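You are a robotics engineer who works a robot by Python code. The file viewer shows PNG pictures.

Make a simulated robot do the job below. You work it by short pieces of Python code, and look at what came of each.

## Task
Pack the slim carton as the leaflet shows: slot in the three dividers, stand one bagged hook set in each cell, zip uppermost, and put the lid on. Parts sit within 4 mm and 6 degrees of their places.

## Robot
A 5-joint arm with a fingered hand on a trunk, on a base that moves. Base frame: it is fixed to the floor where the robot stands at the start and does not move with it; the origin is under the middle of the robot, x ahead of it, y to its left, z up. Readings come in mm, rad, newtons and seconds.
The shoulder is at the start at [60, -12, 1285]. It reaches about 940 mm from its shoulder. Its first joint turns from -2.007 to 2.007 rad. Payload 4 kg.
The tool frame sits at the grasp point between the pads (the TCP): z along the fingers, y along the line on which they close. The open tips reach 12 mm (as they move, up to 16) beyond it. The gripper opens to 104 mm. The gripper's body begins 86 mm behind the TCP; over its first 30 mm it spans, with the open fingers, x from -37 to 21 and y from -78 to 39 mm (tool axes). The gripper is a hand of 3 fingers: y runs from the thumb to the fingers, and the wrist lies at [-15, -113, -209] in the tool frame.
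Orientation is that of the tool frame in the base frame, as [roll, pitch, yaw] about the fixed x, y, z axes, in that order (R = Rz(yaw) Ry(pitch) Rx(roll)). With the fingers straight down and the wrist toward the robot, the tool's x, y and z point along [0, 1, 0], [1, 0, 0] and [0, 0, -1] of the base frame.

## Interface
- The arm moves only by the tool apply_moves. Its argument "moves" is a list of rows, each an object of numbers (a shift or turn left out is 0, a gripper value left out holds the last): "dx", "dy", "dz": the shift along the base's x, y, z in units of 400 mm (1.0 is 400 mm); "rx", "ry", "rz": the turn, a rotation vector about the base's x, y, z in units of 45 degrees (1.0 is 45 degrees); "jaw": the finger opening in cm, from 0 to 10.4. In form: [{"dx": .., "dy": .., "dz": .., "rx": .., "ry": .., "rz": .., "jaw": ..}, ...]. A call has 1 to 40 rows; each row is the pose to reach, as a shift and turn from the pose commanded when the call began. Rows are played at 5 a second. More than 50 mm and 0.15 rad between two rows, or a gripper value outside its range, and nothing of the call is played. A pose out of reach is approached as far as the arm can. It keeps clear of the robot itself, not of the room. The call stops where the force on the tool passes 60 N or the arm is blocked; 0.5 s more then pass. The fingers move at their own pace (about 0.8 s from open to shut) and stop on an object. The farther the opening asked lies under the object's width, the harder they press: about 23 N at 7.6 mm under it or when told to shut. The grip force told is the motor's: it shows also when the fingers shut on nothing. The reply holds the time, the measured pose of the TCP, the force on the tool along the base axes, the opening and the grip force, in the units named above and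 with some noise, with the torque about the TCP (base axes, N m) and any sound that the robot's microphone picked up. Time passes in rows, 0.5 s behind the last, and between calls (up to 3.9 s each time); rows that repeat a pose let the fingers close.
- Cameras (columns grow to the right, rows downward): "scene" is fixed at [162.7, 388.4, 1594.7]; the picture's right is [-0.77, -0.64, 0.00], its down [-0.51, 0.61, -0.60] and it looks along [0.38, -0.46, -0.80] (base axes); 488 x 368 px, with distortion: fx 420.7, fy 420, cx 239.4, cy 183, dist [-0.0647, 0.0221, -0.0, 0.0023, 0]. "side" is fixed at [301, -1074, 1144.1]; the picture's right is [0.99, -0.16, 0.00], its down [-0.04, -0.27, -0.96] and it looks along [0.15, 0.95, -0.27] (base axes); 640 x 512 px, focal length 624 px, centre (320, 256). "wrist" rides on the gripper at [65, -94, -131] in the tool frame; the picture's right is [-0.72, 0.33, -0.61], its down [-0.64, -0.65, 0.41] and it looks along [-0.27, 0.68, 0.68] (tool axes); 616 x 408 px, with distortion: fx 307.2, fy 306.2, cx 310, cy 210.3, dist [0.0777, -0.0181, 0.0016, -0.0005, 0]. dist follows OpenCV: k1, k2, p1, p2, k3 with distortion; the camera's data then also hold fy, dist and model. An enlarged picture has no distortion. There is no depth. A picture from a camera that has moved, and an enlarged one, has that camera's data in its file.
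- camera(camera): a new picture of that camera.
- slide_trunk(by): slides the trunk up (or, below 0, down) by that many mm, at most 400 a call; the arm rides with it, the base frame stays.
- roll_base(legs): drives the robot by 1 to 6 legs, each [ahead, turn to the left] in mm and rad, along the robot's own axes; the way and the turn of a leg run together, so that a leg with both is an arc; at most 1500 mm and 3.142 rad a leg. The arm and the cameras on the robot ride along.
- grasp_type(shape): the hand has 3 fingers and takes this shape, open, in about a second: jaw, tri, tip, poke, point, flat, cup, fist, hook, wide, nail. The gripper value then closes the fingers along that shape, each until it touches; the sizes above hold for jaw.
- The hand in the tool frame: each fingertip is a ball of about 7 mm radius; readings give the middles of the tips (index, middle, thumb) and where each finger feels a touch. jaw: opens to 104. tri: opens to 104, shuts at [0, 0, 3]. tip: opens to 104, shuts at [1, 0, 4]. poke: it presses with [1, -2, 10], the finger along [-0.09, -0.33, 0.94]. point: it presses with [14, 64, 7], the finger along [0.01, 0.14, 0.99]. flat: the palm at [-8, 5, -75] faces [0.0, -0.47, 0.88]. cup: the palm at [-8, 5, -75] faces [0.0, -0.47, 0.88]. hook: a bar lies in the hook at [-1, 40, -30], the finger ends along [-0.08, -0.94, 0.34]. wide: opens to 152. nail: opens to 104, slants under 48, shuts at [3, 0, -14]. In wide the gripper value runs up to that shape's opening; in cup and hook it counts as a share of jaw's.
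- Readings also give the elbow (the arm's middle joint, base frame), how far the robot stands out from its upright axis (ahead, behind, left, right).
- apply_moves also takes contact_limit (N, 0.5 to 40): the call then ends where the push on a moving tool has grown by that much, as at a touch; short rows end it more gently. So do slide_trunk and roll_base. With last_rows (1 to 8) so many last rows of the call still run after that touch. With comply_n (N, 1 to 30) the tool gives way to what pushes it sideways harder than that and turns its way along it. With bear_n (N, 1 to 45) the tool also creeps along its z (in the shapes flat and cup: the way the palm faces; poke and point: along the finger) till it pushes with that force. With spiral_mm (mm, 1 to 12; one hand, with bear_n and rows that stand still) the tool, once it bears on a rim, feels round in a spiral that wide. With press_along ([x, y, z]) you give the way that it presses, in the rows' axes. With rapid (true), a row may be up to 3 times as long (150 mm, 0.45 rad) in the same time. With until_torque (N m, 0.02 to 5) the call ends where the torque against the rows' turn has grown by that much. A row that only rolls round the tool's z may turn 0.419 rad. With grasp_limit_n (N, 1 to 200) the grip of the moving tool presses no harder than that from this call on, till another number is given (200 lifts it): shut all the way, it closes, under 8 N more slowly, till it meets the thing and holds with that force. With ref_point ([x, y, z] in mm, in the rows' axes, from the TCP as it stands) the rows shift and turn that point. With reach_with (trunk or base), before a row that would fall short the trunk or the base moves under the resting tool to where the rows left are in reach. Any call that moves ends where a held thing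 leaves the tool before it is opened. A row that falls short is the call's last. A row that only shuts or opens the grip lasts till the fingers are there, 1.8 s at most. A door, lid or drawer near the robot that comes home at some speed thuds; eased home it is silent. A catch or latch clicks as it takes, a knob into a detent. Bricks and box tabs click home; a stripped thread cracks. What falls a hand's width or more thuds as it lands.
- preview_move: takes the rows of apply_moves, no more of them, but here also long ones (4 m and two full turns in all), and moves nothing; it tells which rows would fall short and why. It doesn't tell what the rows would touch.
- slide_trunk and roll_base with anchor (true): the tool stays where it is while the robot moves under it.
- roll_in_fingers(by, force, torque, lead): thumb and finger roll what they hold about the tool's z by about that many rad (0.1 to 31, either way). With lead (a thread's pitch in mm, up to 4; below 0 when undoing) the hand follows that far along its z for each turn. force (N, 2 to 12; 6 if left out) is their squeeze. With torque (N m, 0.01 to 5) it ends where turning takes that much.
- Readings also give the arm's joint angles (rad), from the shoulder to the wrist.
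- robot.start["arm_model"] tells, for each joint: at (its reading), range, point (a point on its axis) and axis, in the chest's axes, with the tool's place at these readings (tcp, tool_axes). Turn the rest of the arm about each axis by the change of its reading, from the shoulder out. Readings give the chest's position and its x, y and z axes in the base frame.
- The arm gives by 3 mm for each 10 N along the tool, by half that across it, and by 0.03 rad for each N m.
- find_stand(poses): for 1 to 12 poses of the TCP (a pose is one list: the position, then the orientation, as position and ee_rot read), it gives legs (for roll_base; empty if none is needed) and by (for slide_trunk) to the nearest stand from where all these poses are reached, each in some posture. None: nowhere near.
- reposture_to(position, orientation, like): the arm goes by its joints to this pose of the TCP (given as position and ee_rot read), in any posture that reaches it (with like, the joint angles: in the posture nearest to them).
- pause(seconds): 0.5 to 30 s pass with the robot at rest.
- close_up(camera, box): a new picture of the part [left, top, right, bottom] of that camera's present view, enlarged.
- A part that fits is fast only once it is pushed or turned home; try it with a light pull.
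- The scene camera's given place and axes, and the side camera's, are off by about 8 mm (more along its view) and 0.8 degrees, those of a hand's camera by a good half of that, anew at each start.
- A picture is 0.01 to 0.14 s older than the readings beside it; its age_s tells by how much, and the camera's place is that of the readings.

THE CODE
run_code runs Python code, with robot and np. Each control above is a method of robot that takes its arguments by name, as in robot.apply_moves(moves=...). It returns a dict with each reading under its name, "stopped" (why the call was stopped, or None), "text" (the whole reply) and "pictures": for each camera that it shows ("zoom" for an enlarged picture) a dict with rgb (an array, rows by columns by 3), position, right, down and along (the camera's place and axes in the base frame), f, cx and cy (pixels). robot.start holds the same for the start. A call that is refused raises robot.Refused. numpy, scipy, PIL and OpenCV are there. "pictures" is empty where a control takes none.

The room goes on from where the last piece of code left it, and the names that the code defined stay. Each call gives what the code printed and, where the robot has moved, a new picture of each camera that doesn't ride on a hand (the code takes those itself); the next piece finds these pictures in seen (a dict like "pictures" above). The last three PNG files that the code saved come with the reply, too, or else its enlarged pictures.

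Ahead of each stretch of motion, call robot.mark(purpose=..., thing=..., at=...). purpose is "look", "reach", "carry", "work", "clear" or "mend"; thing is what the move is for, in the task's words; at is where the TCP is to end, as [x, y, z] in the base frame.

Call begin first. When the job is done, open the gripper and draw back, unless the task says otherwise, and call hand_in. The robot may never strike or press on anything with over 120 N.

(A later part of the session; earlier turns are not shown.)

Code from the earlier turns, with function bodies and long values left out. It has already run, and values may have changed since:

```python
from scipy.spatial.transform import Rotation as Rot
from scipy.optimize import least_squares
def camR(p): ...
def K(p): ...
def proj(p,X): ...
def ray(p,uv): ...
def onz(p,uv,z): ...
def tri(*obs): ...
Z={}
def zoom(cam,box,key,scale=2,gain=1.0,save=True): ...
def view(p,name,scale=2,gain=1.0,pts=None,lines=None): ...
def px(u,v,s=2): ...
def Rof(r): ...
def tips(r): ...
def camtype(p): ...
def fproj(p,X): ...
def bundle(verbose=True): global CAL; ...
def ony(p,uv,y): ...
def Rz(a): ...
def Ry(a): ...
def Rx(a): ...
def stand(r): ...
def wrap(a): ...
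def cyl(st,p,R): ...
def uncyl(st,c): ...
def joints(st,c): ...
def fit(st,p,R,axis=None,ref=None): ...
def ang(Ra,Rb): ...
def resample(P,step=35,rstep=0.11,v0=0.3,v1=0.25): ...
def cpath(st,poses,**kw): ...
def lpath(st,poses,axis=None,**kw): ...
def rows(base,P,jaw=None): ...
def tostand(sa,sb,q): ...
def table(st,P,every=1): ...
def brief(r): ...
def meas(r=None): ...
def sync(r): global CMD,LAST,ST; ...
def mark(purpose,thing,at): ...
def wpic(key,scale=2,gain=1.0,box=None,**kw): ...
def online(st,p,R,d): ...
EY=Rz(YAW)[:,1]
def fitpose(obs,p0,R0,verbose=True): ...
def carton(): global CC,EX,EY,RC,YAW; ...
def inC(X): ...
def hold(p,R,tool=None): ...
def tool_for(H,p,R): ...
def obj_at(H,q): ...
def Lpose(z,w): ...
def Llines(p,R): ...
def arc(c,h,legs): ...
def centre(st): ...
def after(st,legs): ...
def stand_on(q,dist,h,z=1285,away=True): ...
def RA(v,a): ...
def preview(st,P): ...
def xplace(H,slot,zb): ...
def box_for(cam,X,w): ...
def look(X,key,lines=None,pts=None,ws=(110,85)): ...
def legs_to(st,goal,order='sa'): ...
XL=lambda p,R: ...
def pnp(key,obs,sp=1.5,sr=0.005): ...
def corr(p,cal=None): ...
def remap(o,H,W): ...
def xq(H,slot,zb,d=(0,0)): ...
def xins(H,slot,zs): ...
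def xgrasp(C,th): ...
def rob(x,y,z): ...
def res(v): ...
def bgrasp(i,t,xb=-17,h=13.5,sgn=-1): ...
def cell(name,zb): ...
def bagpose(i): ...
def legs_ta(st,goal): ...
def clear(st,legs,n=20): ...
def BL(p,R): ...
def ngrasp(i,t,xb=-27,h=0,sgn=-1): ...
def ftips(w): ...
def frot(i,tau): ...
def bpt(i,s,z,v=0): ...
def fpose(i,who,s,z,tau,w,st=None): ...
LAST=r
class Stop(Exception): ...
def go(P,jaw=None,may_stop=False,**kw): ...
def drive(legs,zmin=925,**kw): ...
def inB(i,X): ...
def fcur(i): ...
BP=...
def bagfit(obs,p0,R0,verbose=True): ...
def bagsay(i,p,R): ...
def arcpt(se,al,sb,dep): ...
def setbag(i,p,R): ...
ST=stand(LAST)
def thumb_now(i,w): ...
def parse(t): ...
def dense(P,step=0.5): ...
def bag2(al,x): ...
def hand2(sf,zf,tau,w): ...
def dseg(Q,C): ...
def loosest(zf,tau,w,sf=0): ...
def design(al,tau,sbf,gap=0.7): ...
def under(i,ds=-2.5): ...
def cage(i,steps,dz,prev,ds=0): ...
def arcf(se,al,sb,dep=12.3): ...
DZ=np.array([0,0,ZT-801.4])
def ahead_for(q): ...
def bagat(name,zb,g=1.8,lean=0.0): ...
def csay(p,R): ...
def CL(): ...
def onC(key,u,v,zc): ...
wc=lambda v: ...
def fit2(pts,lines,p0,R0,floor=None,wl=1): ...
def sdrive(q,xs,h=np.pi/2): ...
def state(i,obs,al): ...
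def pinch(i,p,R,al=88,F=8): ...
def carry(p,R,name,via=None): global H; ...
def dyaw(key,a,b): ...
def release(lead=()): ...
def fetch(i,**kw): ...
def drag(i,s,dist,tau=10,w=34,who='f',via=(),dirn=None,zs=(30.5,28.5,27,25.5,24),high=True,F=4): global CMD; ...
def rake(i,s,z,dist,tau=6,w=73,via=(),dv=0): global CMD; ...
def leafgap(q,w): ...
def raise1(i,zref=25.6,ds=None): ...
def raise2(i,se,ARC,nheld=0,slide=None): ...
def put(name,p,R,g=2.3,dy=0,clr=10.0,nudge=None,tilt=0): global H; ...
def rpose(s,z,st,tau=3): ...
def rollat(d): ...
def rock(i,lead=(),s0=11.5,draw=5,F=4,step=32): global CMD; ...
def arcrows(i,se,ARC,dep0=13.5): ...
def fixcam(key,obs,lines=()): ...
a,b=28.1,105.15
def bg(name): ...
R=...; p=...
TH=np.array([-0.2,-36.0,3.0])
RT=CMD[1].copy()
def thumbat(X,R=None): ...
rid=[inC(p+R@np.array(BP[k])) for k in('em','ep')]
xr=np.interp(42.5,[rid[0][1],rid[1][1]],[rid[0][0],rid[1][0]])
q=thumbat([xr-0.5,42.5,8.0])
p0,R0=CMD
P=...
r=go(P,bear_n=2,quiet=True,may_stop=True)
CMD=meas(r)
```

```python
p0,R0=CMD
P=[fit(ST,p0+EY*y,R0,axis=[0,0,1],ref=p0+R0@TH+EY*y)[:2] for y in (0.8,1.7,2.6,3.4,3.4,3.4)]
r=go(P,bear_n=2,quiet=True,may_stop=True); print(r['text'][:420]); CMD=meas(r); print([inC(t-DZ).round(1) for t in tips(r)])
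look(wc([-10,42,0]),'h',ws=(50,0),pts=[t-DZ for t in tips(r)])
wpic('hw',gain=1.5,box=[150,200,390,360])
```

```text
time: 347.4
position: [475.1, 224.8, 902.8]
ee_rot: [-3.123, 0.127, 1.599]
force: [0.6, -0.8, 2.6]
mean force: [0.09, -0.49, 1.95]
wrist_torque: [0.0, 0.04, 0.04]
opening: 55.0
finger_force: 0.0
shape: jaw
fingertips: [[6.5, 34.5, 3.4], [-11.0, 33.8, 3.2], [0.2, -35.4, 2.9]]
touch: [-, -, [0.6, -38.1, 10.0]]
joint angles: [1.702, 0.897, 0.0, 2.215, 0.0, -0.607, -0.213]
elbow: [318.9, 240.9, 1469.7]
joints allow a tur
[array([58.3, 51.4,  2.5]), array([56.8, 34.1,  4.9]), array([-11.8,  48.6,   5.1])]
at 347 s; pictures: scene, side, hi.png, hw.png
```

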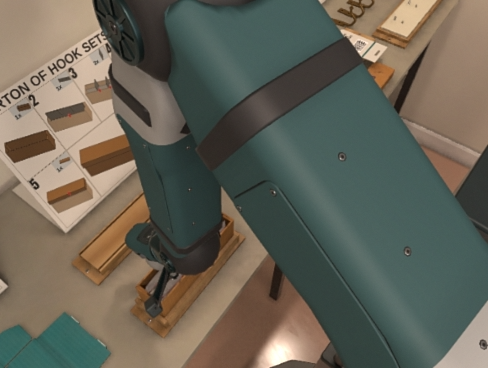

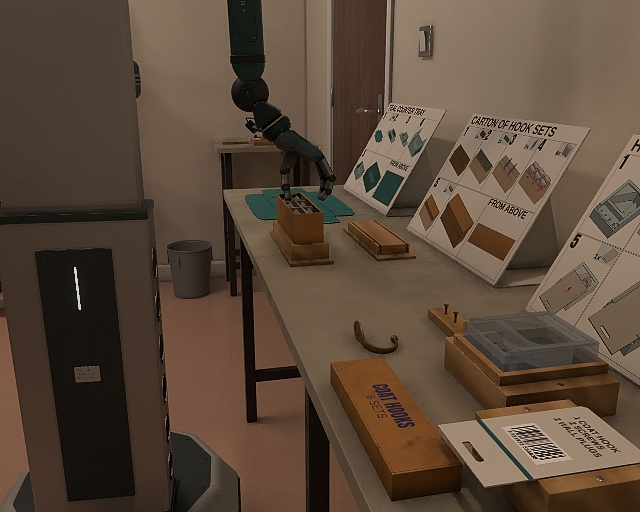

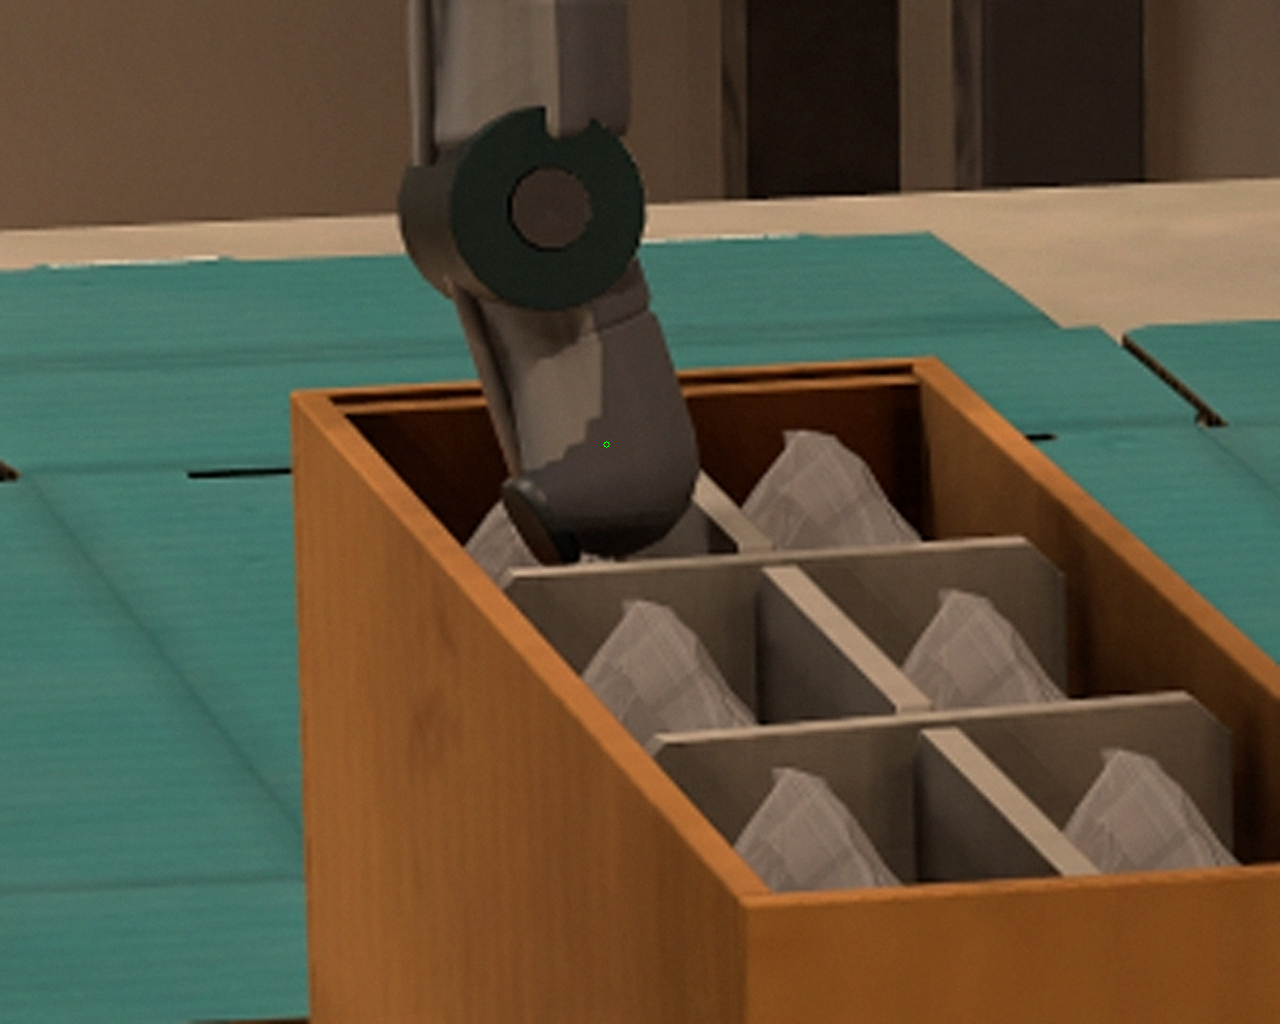

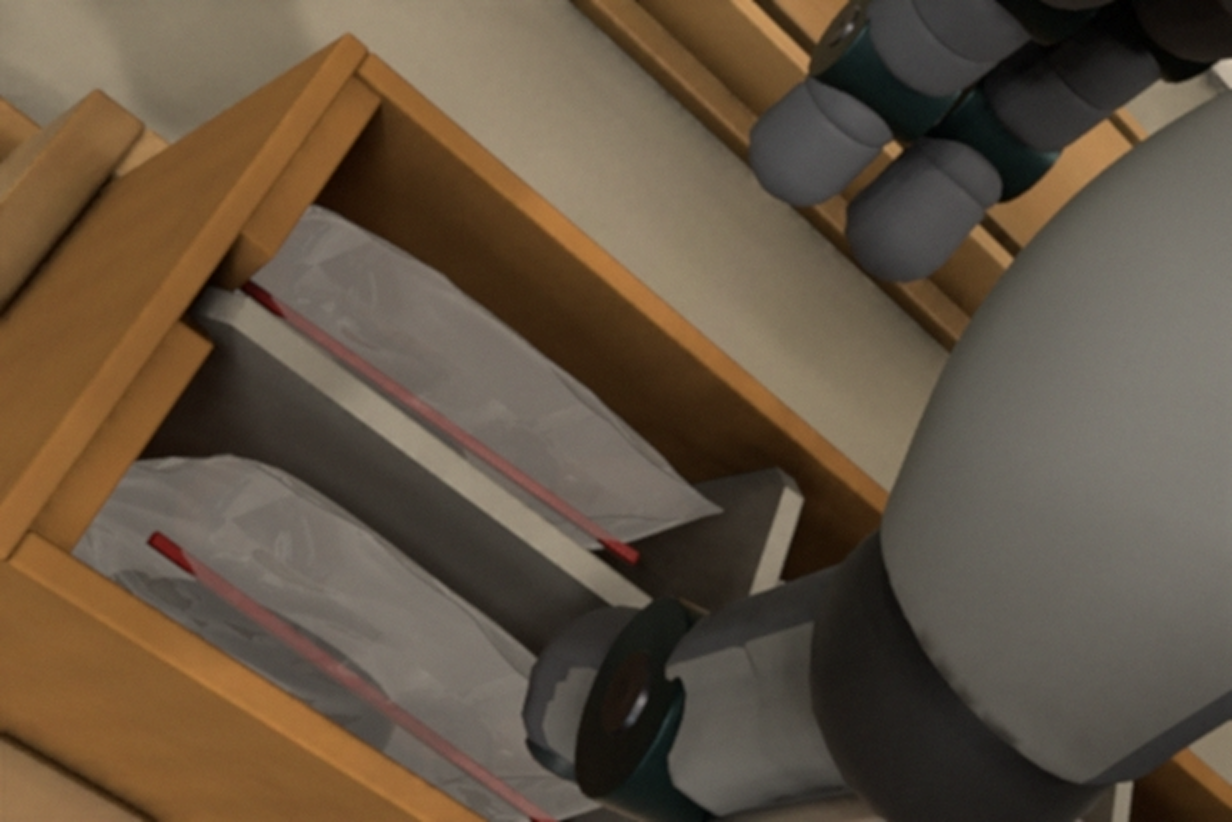

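```python
C=fixcam('hw',[([a,b,0],350,33),([28.0,102.4,0],370,53),([-28.0,102.4,0],10,558),([-4.8,98.3,-1.5],212,345)],[([a,b,0],[a,-b,0],888,487),([-25,b,0],[-25,-b,0],478,820)])
print('nL zip end',onC('hw2',152,538,-13.6).round(1),'fL zip ends',onC('hw2',636,558,-13.6).round(1),onC('hw2',245,287,-13.6).round(1))
print('before: nL',onC('hz2',400,435,-13.6).round(1),onC('hz2',726,703,-13.6).round(1),'fL',onC('hz2',786,482,-13.6).round(1),onC('hz2',467,239,-13.6).round(1))
```

```text
cam [ 0.7  0.2 -2.4] [0.24 0.09 0.2 ] res [ 0.  -0.1  0.1 -0.2 -0.2  0.2  0.   0.3 -0.3  0.6]
nL zip end [-16.9  90.  -13.6] fL zip ends [  9.1  42.8 -13.6] [  7.   96.  -13.6]
before: nL [-16.6  89.3 -13.6] [-18.6  36.  -13.6] fL [  9.9  42.2 -13.6] [  7.5  96.  -13.6]
at 347 s; pictures: none, as the robot has not moved
```

```python
RT2=Rot.from_rotvec(EY*np.radians(22)).as_matrix()@RT
q=thumbat([-12.3,41.0,5.2],RT2)
mark('mend','bagged hook set',q[0])
P=lpath(ST,[CMD,thumbat([-11.5,47.5,9.5],Rot.from_rotvec(EY*np.radians(4)).as_matrix()@RT),thumbat([-12.3,41.5,9],RT2),q],axis=[0,0,1],step=15,rstep=0.09)
print(len(P),[inC(q[0]-DZ+q[1]@np.array(t)).round(1) for t in LAST['fingertips']])
r=go(P,quiet=True); print(r['force'],r['touch'],[inC(t-DZ).round(1) for t in tips(r)])
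look(wc([-10,42,0]),'h',ws=(50,0),pts=[t-DZ for t in tips(r)])
wpic('hw',gain=1.5,box=[130,190,400,370])
```

```text
8 [array([ 49. ,  61.8, -23.5]), array([ 53.2,  45. , -20.8]), array([-11.8,  41.5,   5. ])]
[-0.2, -0.2, 1.1] [None, None, [1.8, -34.0, 10.3]] [array([ 49.4,  61.9, -23.4]), array([ 53.6,  45.1, -20.8]), array([-11.6,  41.6,   4.9])]
at 349 s; pictures: scene, side, hi.png, hw.png
```

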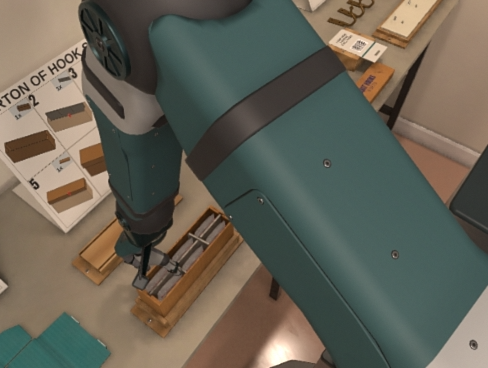

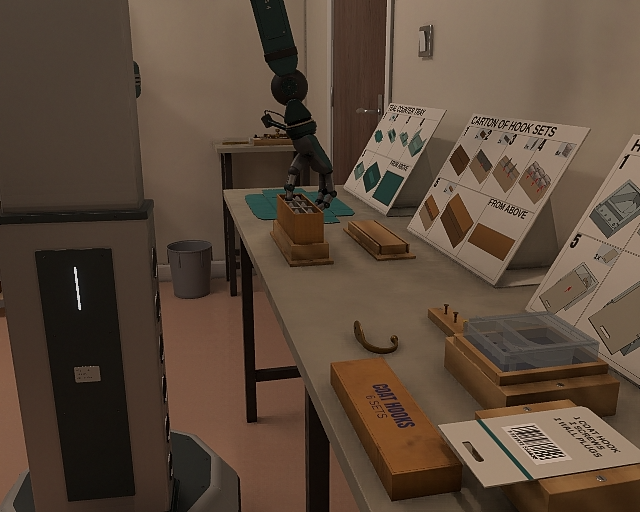

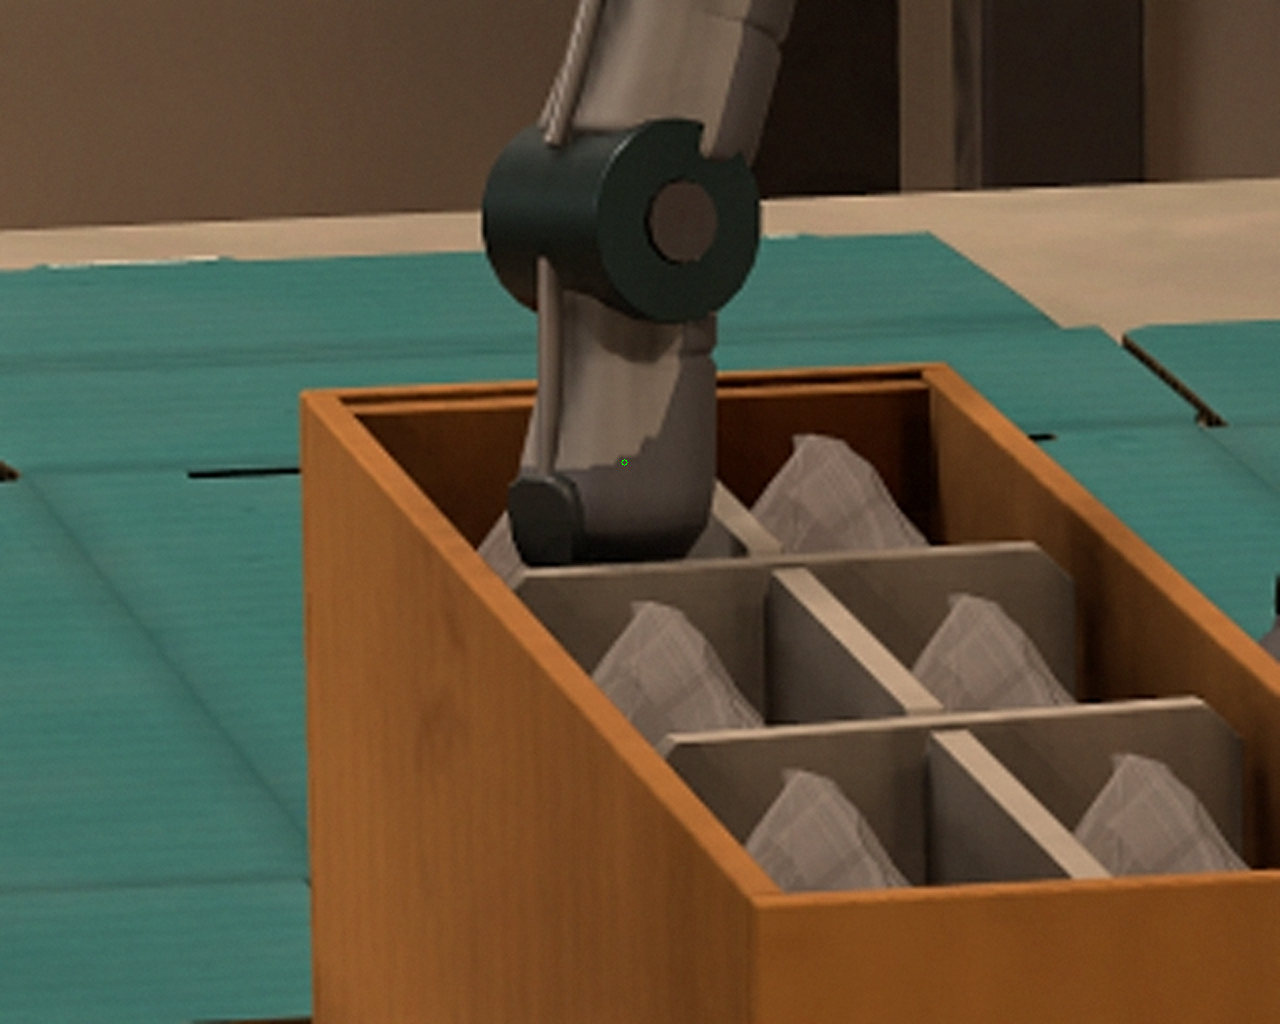

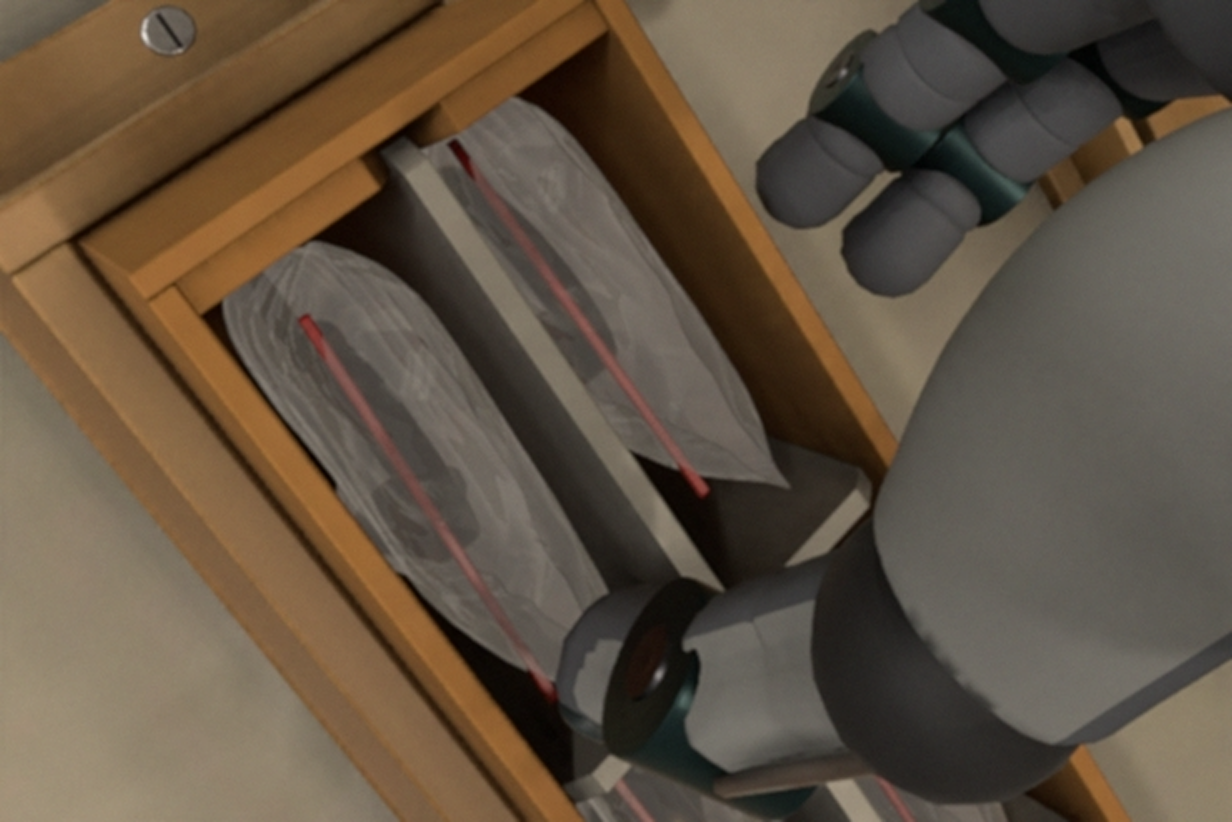

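```python
p0,R0=CMD
P=[(p0+[0,0,-.3],R0)]+[fit(ST,p0+EY*y+[0,0,-.3],R0,axis=[0,0,1],ref=p0+R0@TH+EY*y)[:2] for y in (0.4,1.2,2.1,3.0,3.7,3.7,3.7)]
r=go(P,bear_n=2.5,press_along=[0,0,-1],quiet=True,may_stop=True); print(r['text'][:340]); CMD=meas(r); print([inC(t-DZ).round(1) for t in tips(r)])
look(wc([-10,42,0]),'h',ws=(50,0),pts=[t-DZ for t in tips(r)])
Z['hwb']=Z['hw']; wpic('hw',gain=1.5,box=[130,190,400,370])
```

```text
time: 351.3
position: [472.7, 231.8, 887.5]
ee_rot: [-2.737, 0.126, 1.931]
force: [1.0, -1.7, 3.2]
mean force: [0.41, -0.6, 2.91]
wrist_torque: [-0.04, 0.1, 0.04]
opening: 55.5
finger_force: 0.0
shape: jaw
fingertips: [[6.5, 34.5, 3.4], [-11.0, 33.8, 3.2], [0.2, -35.4, 2.9]]
touch: [-, -, [1.0, -34.6, 8.4]]
joint angles: [1.667, 0.925, 0.
[array([ 49.7,  67. , -25.3]), array([ 54. ,  50.2, -22.7]), array([-11. ,  46.3,   3.2])]
at 351 s; pictures: scene, side, hi.png, hw.png
```

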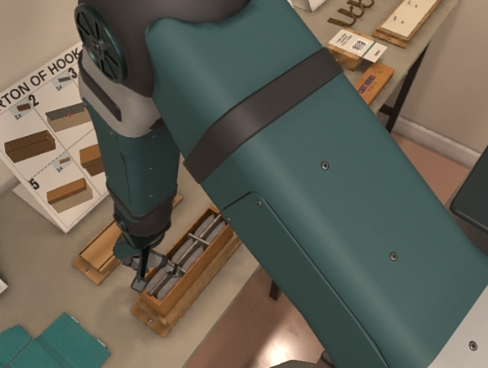

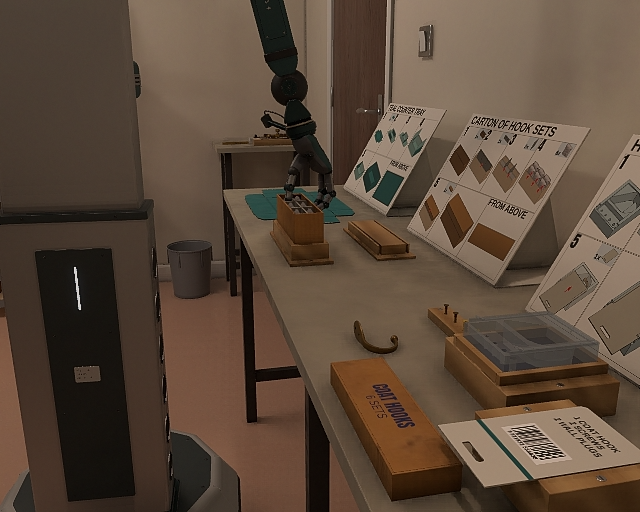

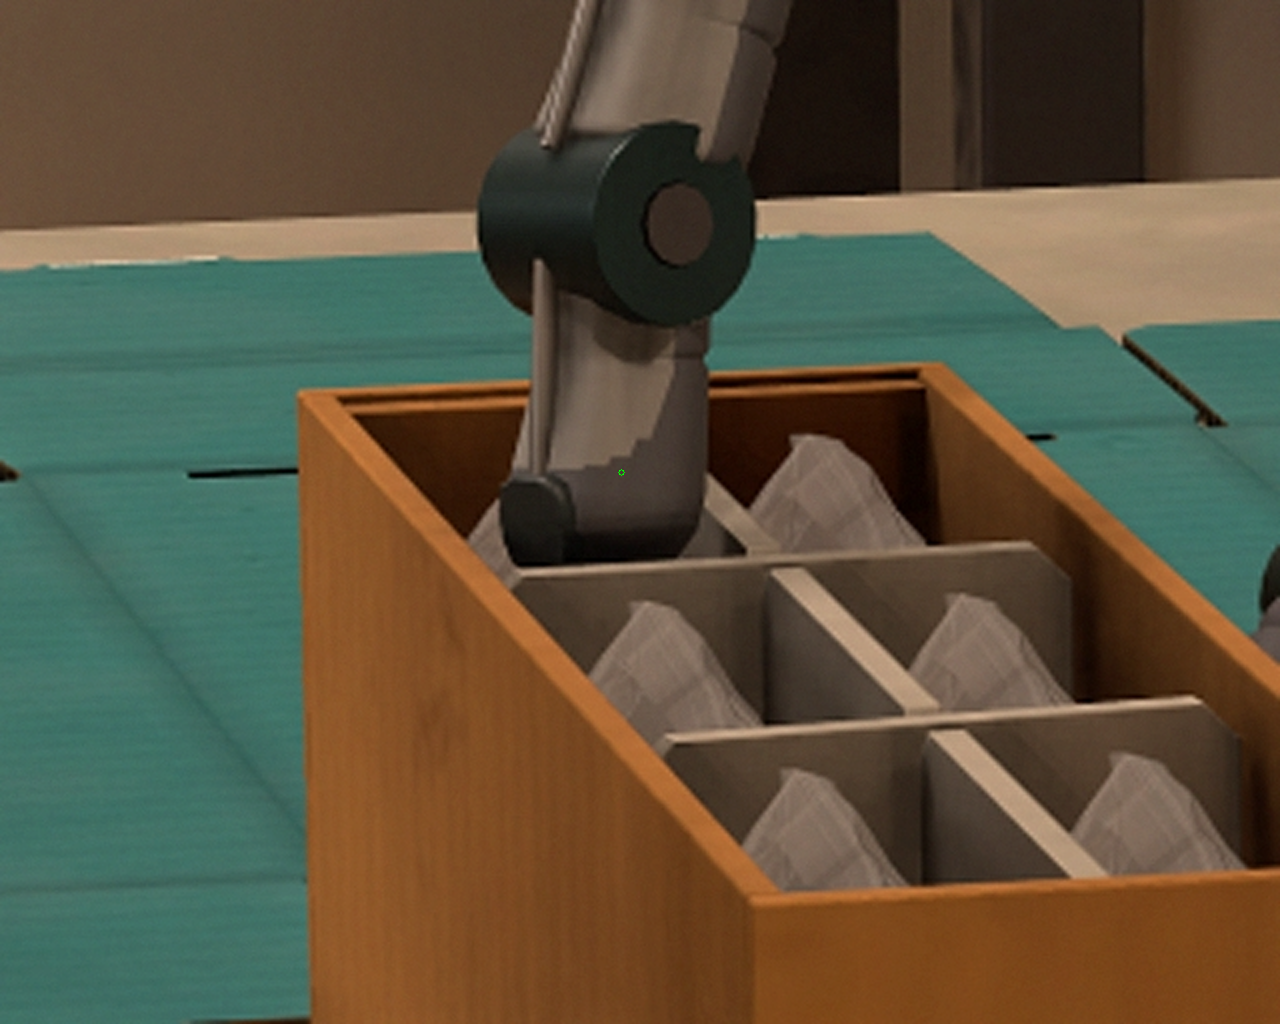

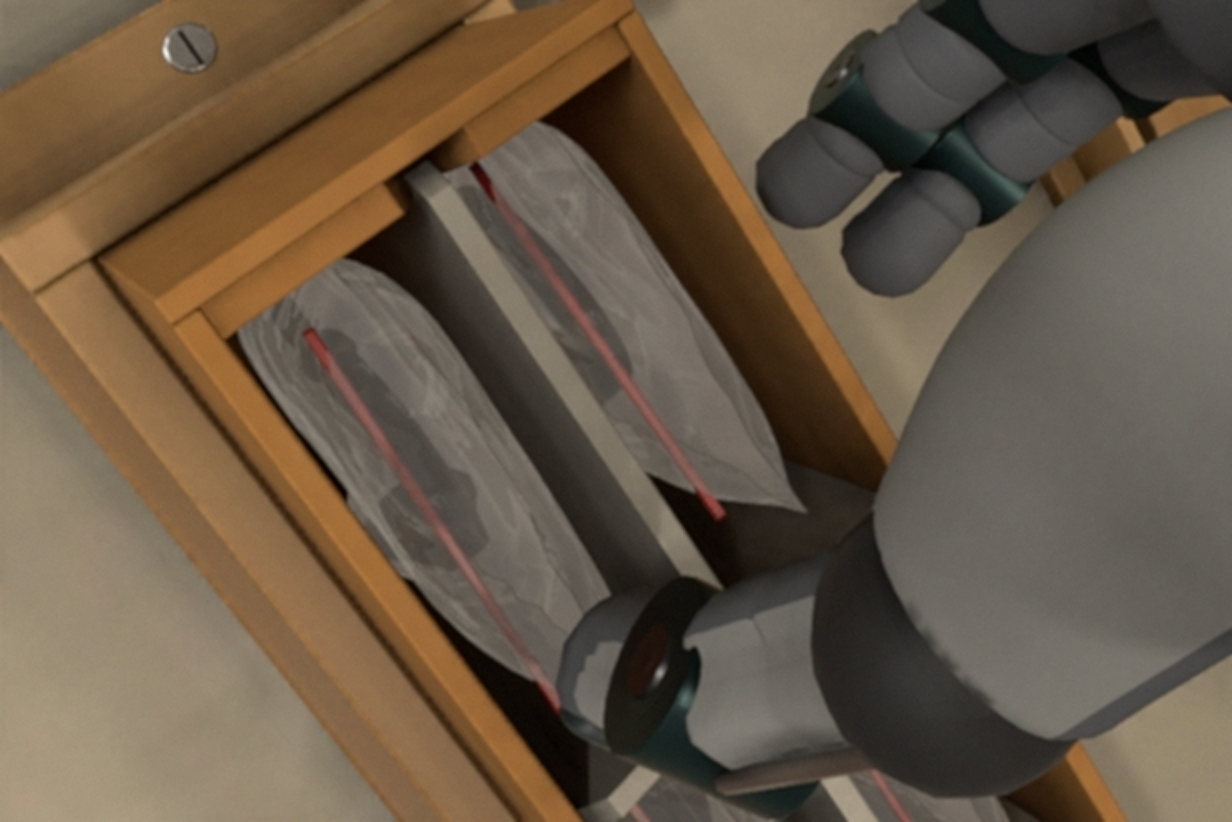

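```python
Cb=fixcam('hwb',[([-a,b,0],131,276),([-28.0,102.4,0],148,298),([-4.8,98.3,-1.5],383,187),([25.2,98.3,-1.5],608,33)],[([a,b,0],[a,-b,0],897,445),([-25,b,0],[-25,-b,0],585,818)])
print('before',onC('hwb2',304,316,-13.6).round(1),onC('hwb2',553,699,-13.6).round(1),'fL',onC('hwb2',453,141,-13.6).round(1),onC('hwb2',706,496,-13.6).round(1))
C=fixcam('hw',[([-a,b,0],157,300),([-28.0,102.4,0],174,322),([-4.8,98.3,-1.5],405,212),([25.2,98.3,-1.5],630,56)],[([a,b,0],[a,-b,0],897,443),([-25,b,0],[-25,-b,0],590,818)])
print('after',onC('hw2',308,331,-13.6).round(1),onC('hw2',559,709,-13.6).round(1),'fL',onC('hw2',475,165,-13.6).round(1),onC('hw2',722,519,-13.6).round(1))
print('hook plate',onC('hwb2',372,490,-60).round(1),onC('hw2',380,505,-60).round(1))
```

```text
cam [-2.8 -0.6 -0.6] [-0.01  0.15  0.3 ] res [-0.1 -0.   0.1  0.1 -0.2  0.2  0.1 -0.2 -0.   0.1]
before [-16.7  89.7 -13.6] [-19.5  35.9 -13.6] fL [  7.   96.1 -13.6] [  8.5  41.9 -13.6]
cam [-2.  -0.7  0.6] [-0.09  0.1   0.05] res [ 0.  -0.   0.2  0.1 -0.1  0.  -0.1 -0.1  0.1 -0.1]
after [-17.8  91.4 -13.6] [-19.8  37.8 -13.6] fL [  7.   95.8 -13.6] [  8.3  41.6 -13.6]
hook plate [-18.5  54.1 -60. ] [-19.1  55.  -60. ]
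at 351 s; pictures: none, as the robot has not moved
```

```python
p0,R0=CMD
P=[fit(ST,p0+EY*y+[0,0,-.5],R0,axis=[0,0,1],ref=p0+R0@TH+EY*y)[:2] for y in (0.7,1.4,2.0,2.0)]
r=go(P,bear_n=2.5,press_along=[0,0,-1],quiet=True,may_stop=True); CMD=meas(r); print(r['force'],[inC(t-DZ).round(1) for t in tips(r)])
cT=cyl(ST,*CMD)[0]
def thumbc(X,c=None):
    c=cT if c is None else c; W=wc(X)+DZ
    f=lambda v:(lambda q:q[0]+q[1]@TH-W)(uncyl(ST,np.r_[v,c[3:]]))
    return uncyl(ST,np.r_[least_squares(f,c[:3],x_scale=[.002,1,1]).x,c[3:]])
t0=inC(CMD[0]+CMD[1]@TH-DZ)
q=thumbc([15.0,-21.5,6.2])
mark('mend','cross divider',q[0])
P=cpath(ST,[CMD,thumbc(t0+[0,0,9]),thumbc([2,14,19]),thumbc([14,-17,12]),q],step=18)
print(len(P),[inC(x[0]+x[1]@TH-DZ).round().tolist() for x in P],[inC(x[0]+x[1]@np.array([6.5,34.5,3.4])-DZ).round().tolist() for x in P])
r=go(P,quiet=True); print(r['force'],r['touch'],[inC(t-DZ).round(1) for t in tips(r)])
look(wc([0,-20,0]),'h',ws=(55,125),pts=[t-DZ for t in tips(r)])
wpic('hw',gain=1.5,box=[70,110,400,400])
```

```text
[0.7, -0.1, 3.0] [array([ 47.3,  70.4, -26.1]), array([ 51.8,  53.7, -23.5]), array([-13.2,  50. ,   3.4])]
8 [[-14.0, 48.0, 10.0], [-10.0, 41.0, 16.0], [-4.0, 28.0, 18.0], [2.0, 14.0, 19.0], [8.0, 0.0, 18.0], [12.0, -11.0, 15.0], [14.0, -18.0, 11.0], [15.0, -21.0, 6.0]] [[47.0, 70.0, -19.0], [51.0, 62.0, -13.0], [58.0, 47.0, -11.0], [64.0, 31.0, -10.0], [71.0, 16.0, -11.0], [75.0, 4.0, -14.0], [78.0, -5.0, -18.0], [78.0, -8.0, -23.0]]
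Traceback (most recent call last):
  File "code174", line 14, in <module>
    r=go(P,quiet=True); print(r['force'],r['touch'],[inC(t-DZ).round(1) for t in tips(r)])
                                         ~^^^^^^^^^
KeyError: 'touch'
at 354 s; pictures: scene, side
```

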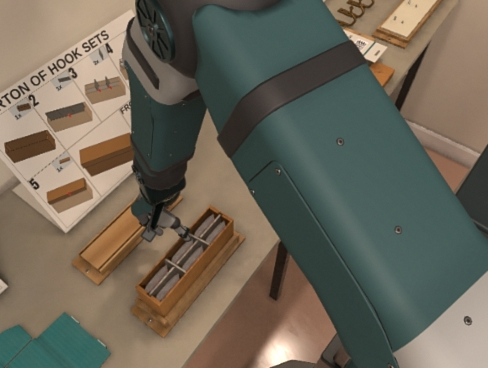

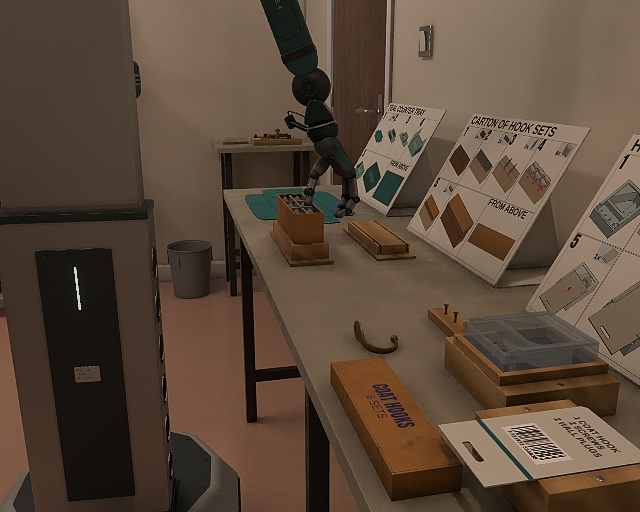

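```python
r=LAST; print(r['force'],r.get('touch'),[inC(t-DZ).round(1) for t in tips(r)])
look(wc([0,-10,0]),'h',ws=(60,135),pts=[t-DZ for t in tips(r)])
wpic('hw',gain=1.5,box=[30,70,450,400])
```

```text
[0.0, -0.9, 1.3] None [array([ 79.4,  -8.2, -23.1]), array([ 81.6, -25.4, -20.4]), array([ 16.4, -21.2,   5.7])]
at 354 s; pictures: hi.png, hc.png, hw.png
```

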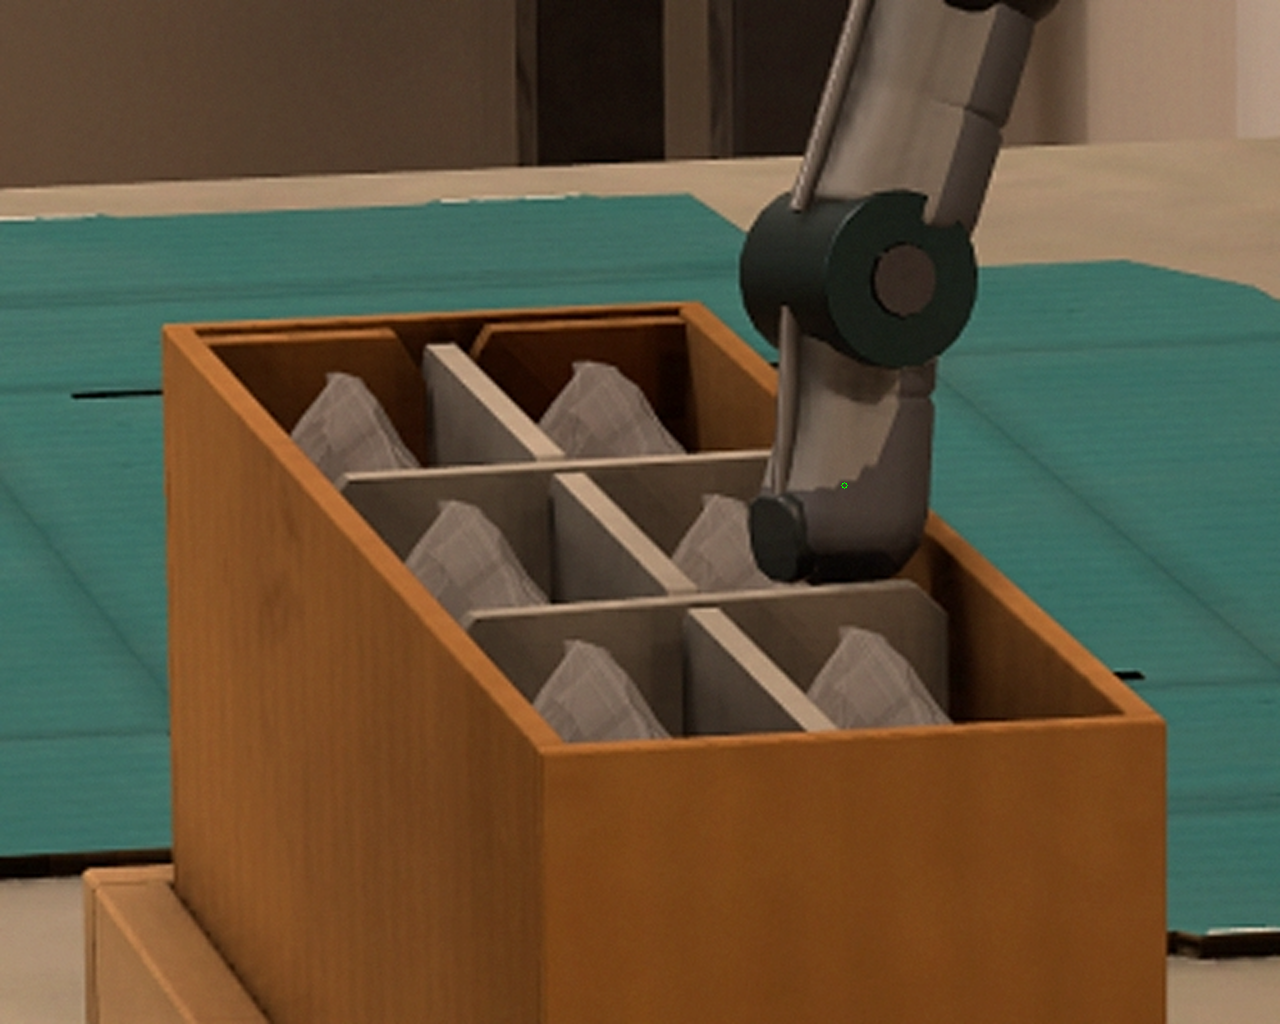

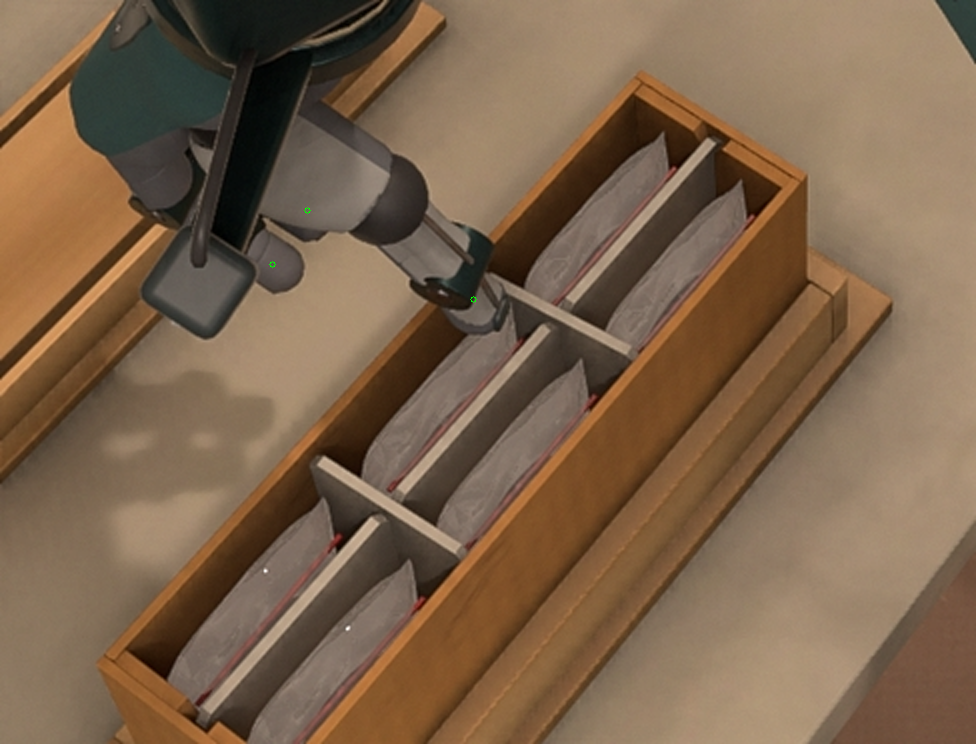

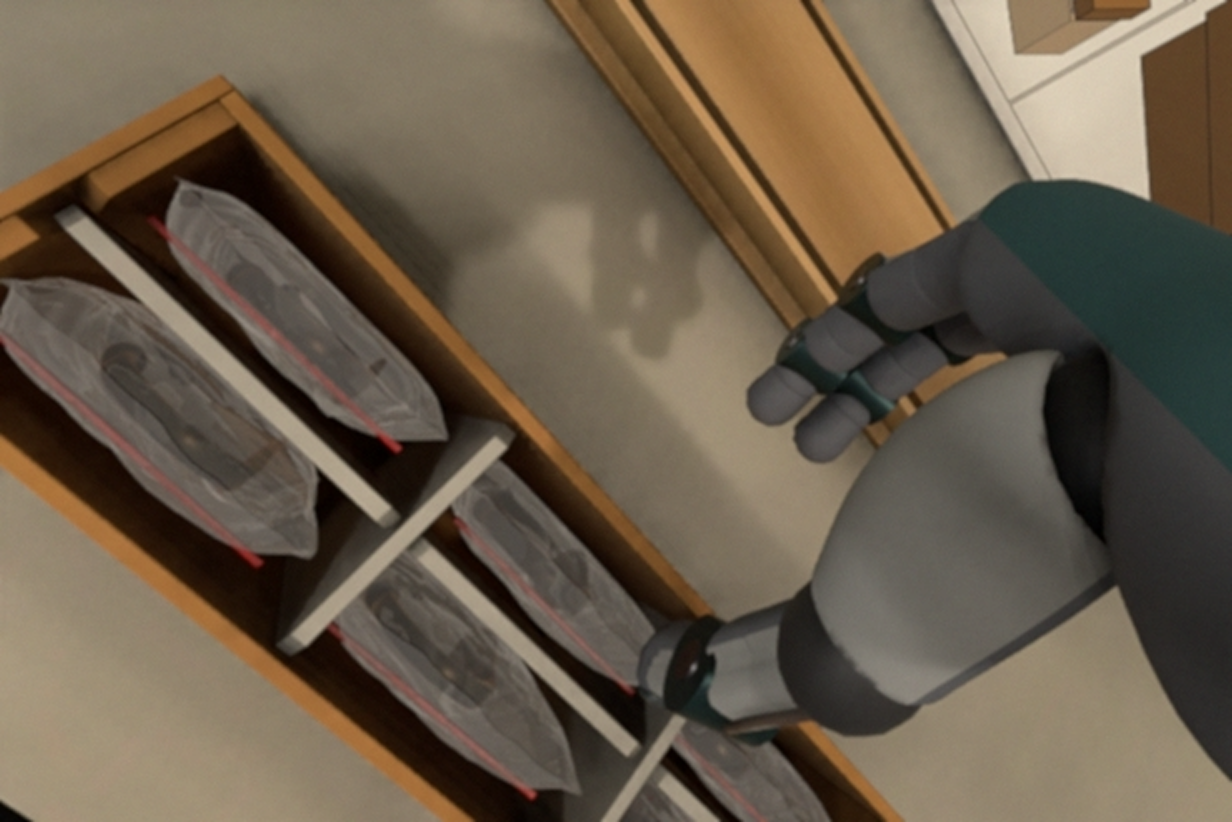

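```python
Cc=fixcam('hc',[([a,b,0],97,662),([a,-b,0],641,70),([-a,-b,0],807,176)],[([-a,b,0],[-a,-b,0],315,742)])
Ci=fixcam('hi',[([a,b,0],698,302),([-a,b,0],162,325),([a,-b,0],1167,720),([-a,-b,0],542,754)])
C=fixcam('hw',[([a,b,0],222,74),([25.2,98.3,-1.5],240,126),([4.8,98.3,-1.5],104,199)],[([a,b,0],[a,-b,0],900,817),([-a,b,0],[-a,-b,0],2,467),([-a,b,0],[-a,-b,0],446,818),([a,b,0],[-a,b,0],2,192)])
print('P');dyaw('hc2',(319,459),(463,550)); dyaw('hw2',(508,437),(297,640))
print('M');dyaw('hc2',(503,285),(634,351)); dyaw('hi2',(473,612),(908,581))
for n,c,w in [('fL',(339,536),(399,451)),('nL',(423,598),(259,565)),('fM',(521,340),(632,692)),('nM',(595,396),(534,797))]:
    X=tri([(Z['hc2'],*px(*c)),(Z['hw2'],*px(*w))]) if False else None
    print(n,'-y zip end',onC('hc2',*c,-13.6).round(1),onC('hw2',*w,-13.6).round(1))
print('fL +',onC('hw2',151,218,-13.6).round(1),'fM +',onC('hw2',455,519,-13.6).round(1),'nM +',onC('hw2',330,626,-13.6).round(1))
print('fR',onC('hc2',675,167,-13.6).round(1),'nR',onC('hc2',753,215,-13.6).round(1))
```

```text
cam [-0.5 -0.9  0. ] [-0.06  0.02  0.25] res [-0.2 -0.3  0.1  0.2 -0.2 -0.2 -0.4]
cam [0.3 1.6 0.6] [-0.04  0.02 -0.02] res [-0.  -0.   0.   0.1 -0.2  0.1  0.2 -0.1]
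cam [-2.7  1.5 -0.2] [-0.25  0.04 -0.03] res [-0.4 -0.  -0.3 -0.2  0.7  0.1  0.1  0.  -0.3  0.1]
P
[21.5 33.4 -1.8] [-23.5  30.8  -1.8] yaw 3.4 y at middle 32.2
[22.6 33.2 -1.8] [-22.1  31.4  -1.8] yaw 2.3 y at middle 32.3
M
[ 16.3 -32.1  -1.8] [-23.2 -37.3  -1.8] yaw 7.4 y at middle -34.3
[ 20.7 -31.5  -1.8] [-21.7 -35.9  -1.8] yaw 5.9 y at middle -33.7
fL -y zip end [  8.3  42.9 -13.6] [  8.2  42.4 -13.6]
nL -y zip end [-19.5  43.  -13.6] [-19.6  42.8 -13.6]
fM -y zip end [  7.  -26.9 -13.6] [  6.8 -27.3 -13.6]
nM -y zip end [-18.9 -25.6 -13.6] [-19.2 -26.1 -13.6]
fL + [  7.   96.  -13.6] fM + [  6.7  25.9 -13.6] nM + [-19.6  26.9 -13.6]
fR [  7.2 -92.7 -13.6] nR [-19.1 -93.2 -13.6]
at 354 s; pictures: none, as the robot has not moved
```

```python
wpic('hL',gain=2.0,box=[5,80,215,330]); wpic('hM',gain=2.0,box=[110,220,310,405])
zoom('scene',box_for('scene',wc([0,66,-5]),62),'cL',save=False); view(corr(Z['cL']),'cL',2,1.5)
```

```text
at 354 s; pictures: hL.png, hM.png, cL.png
```

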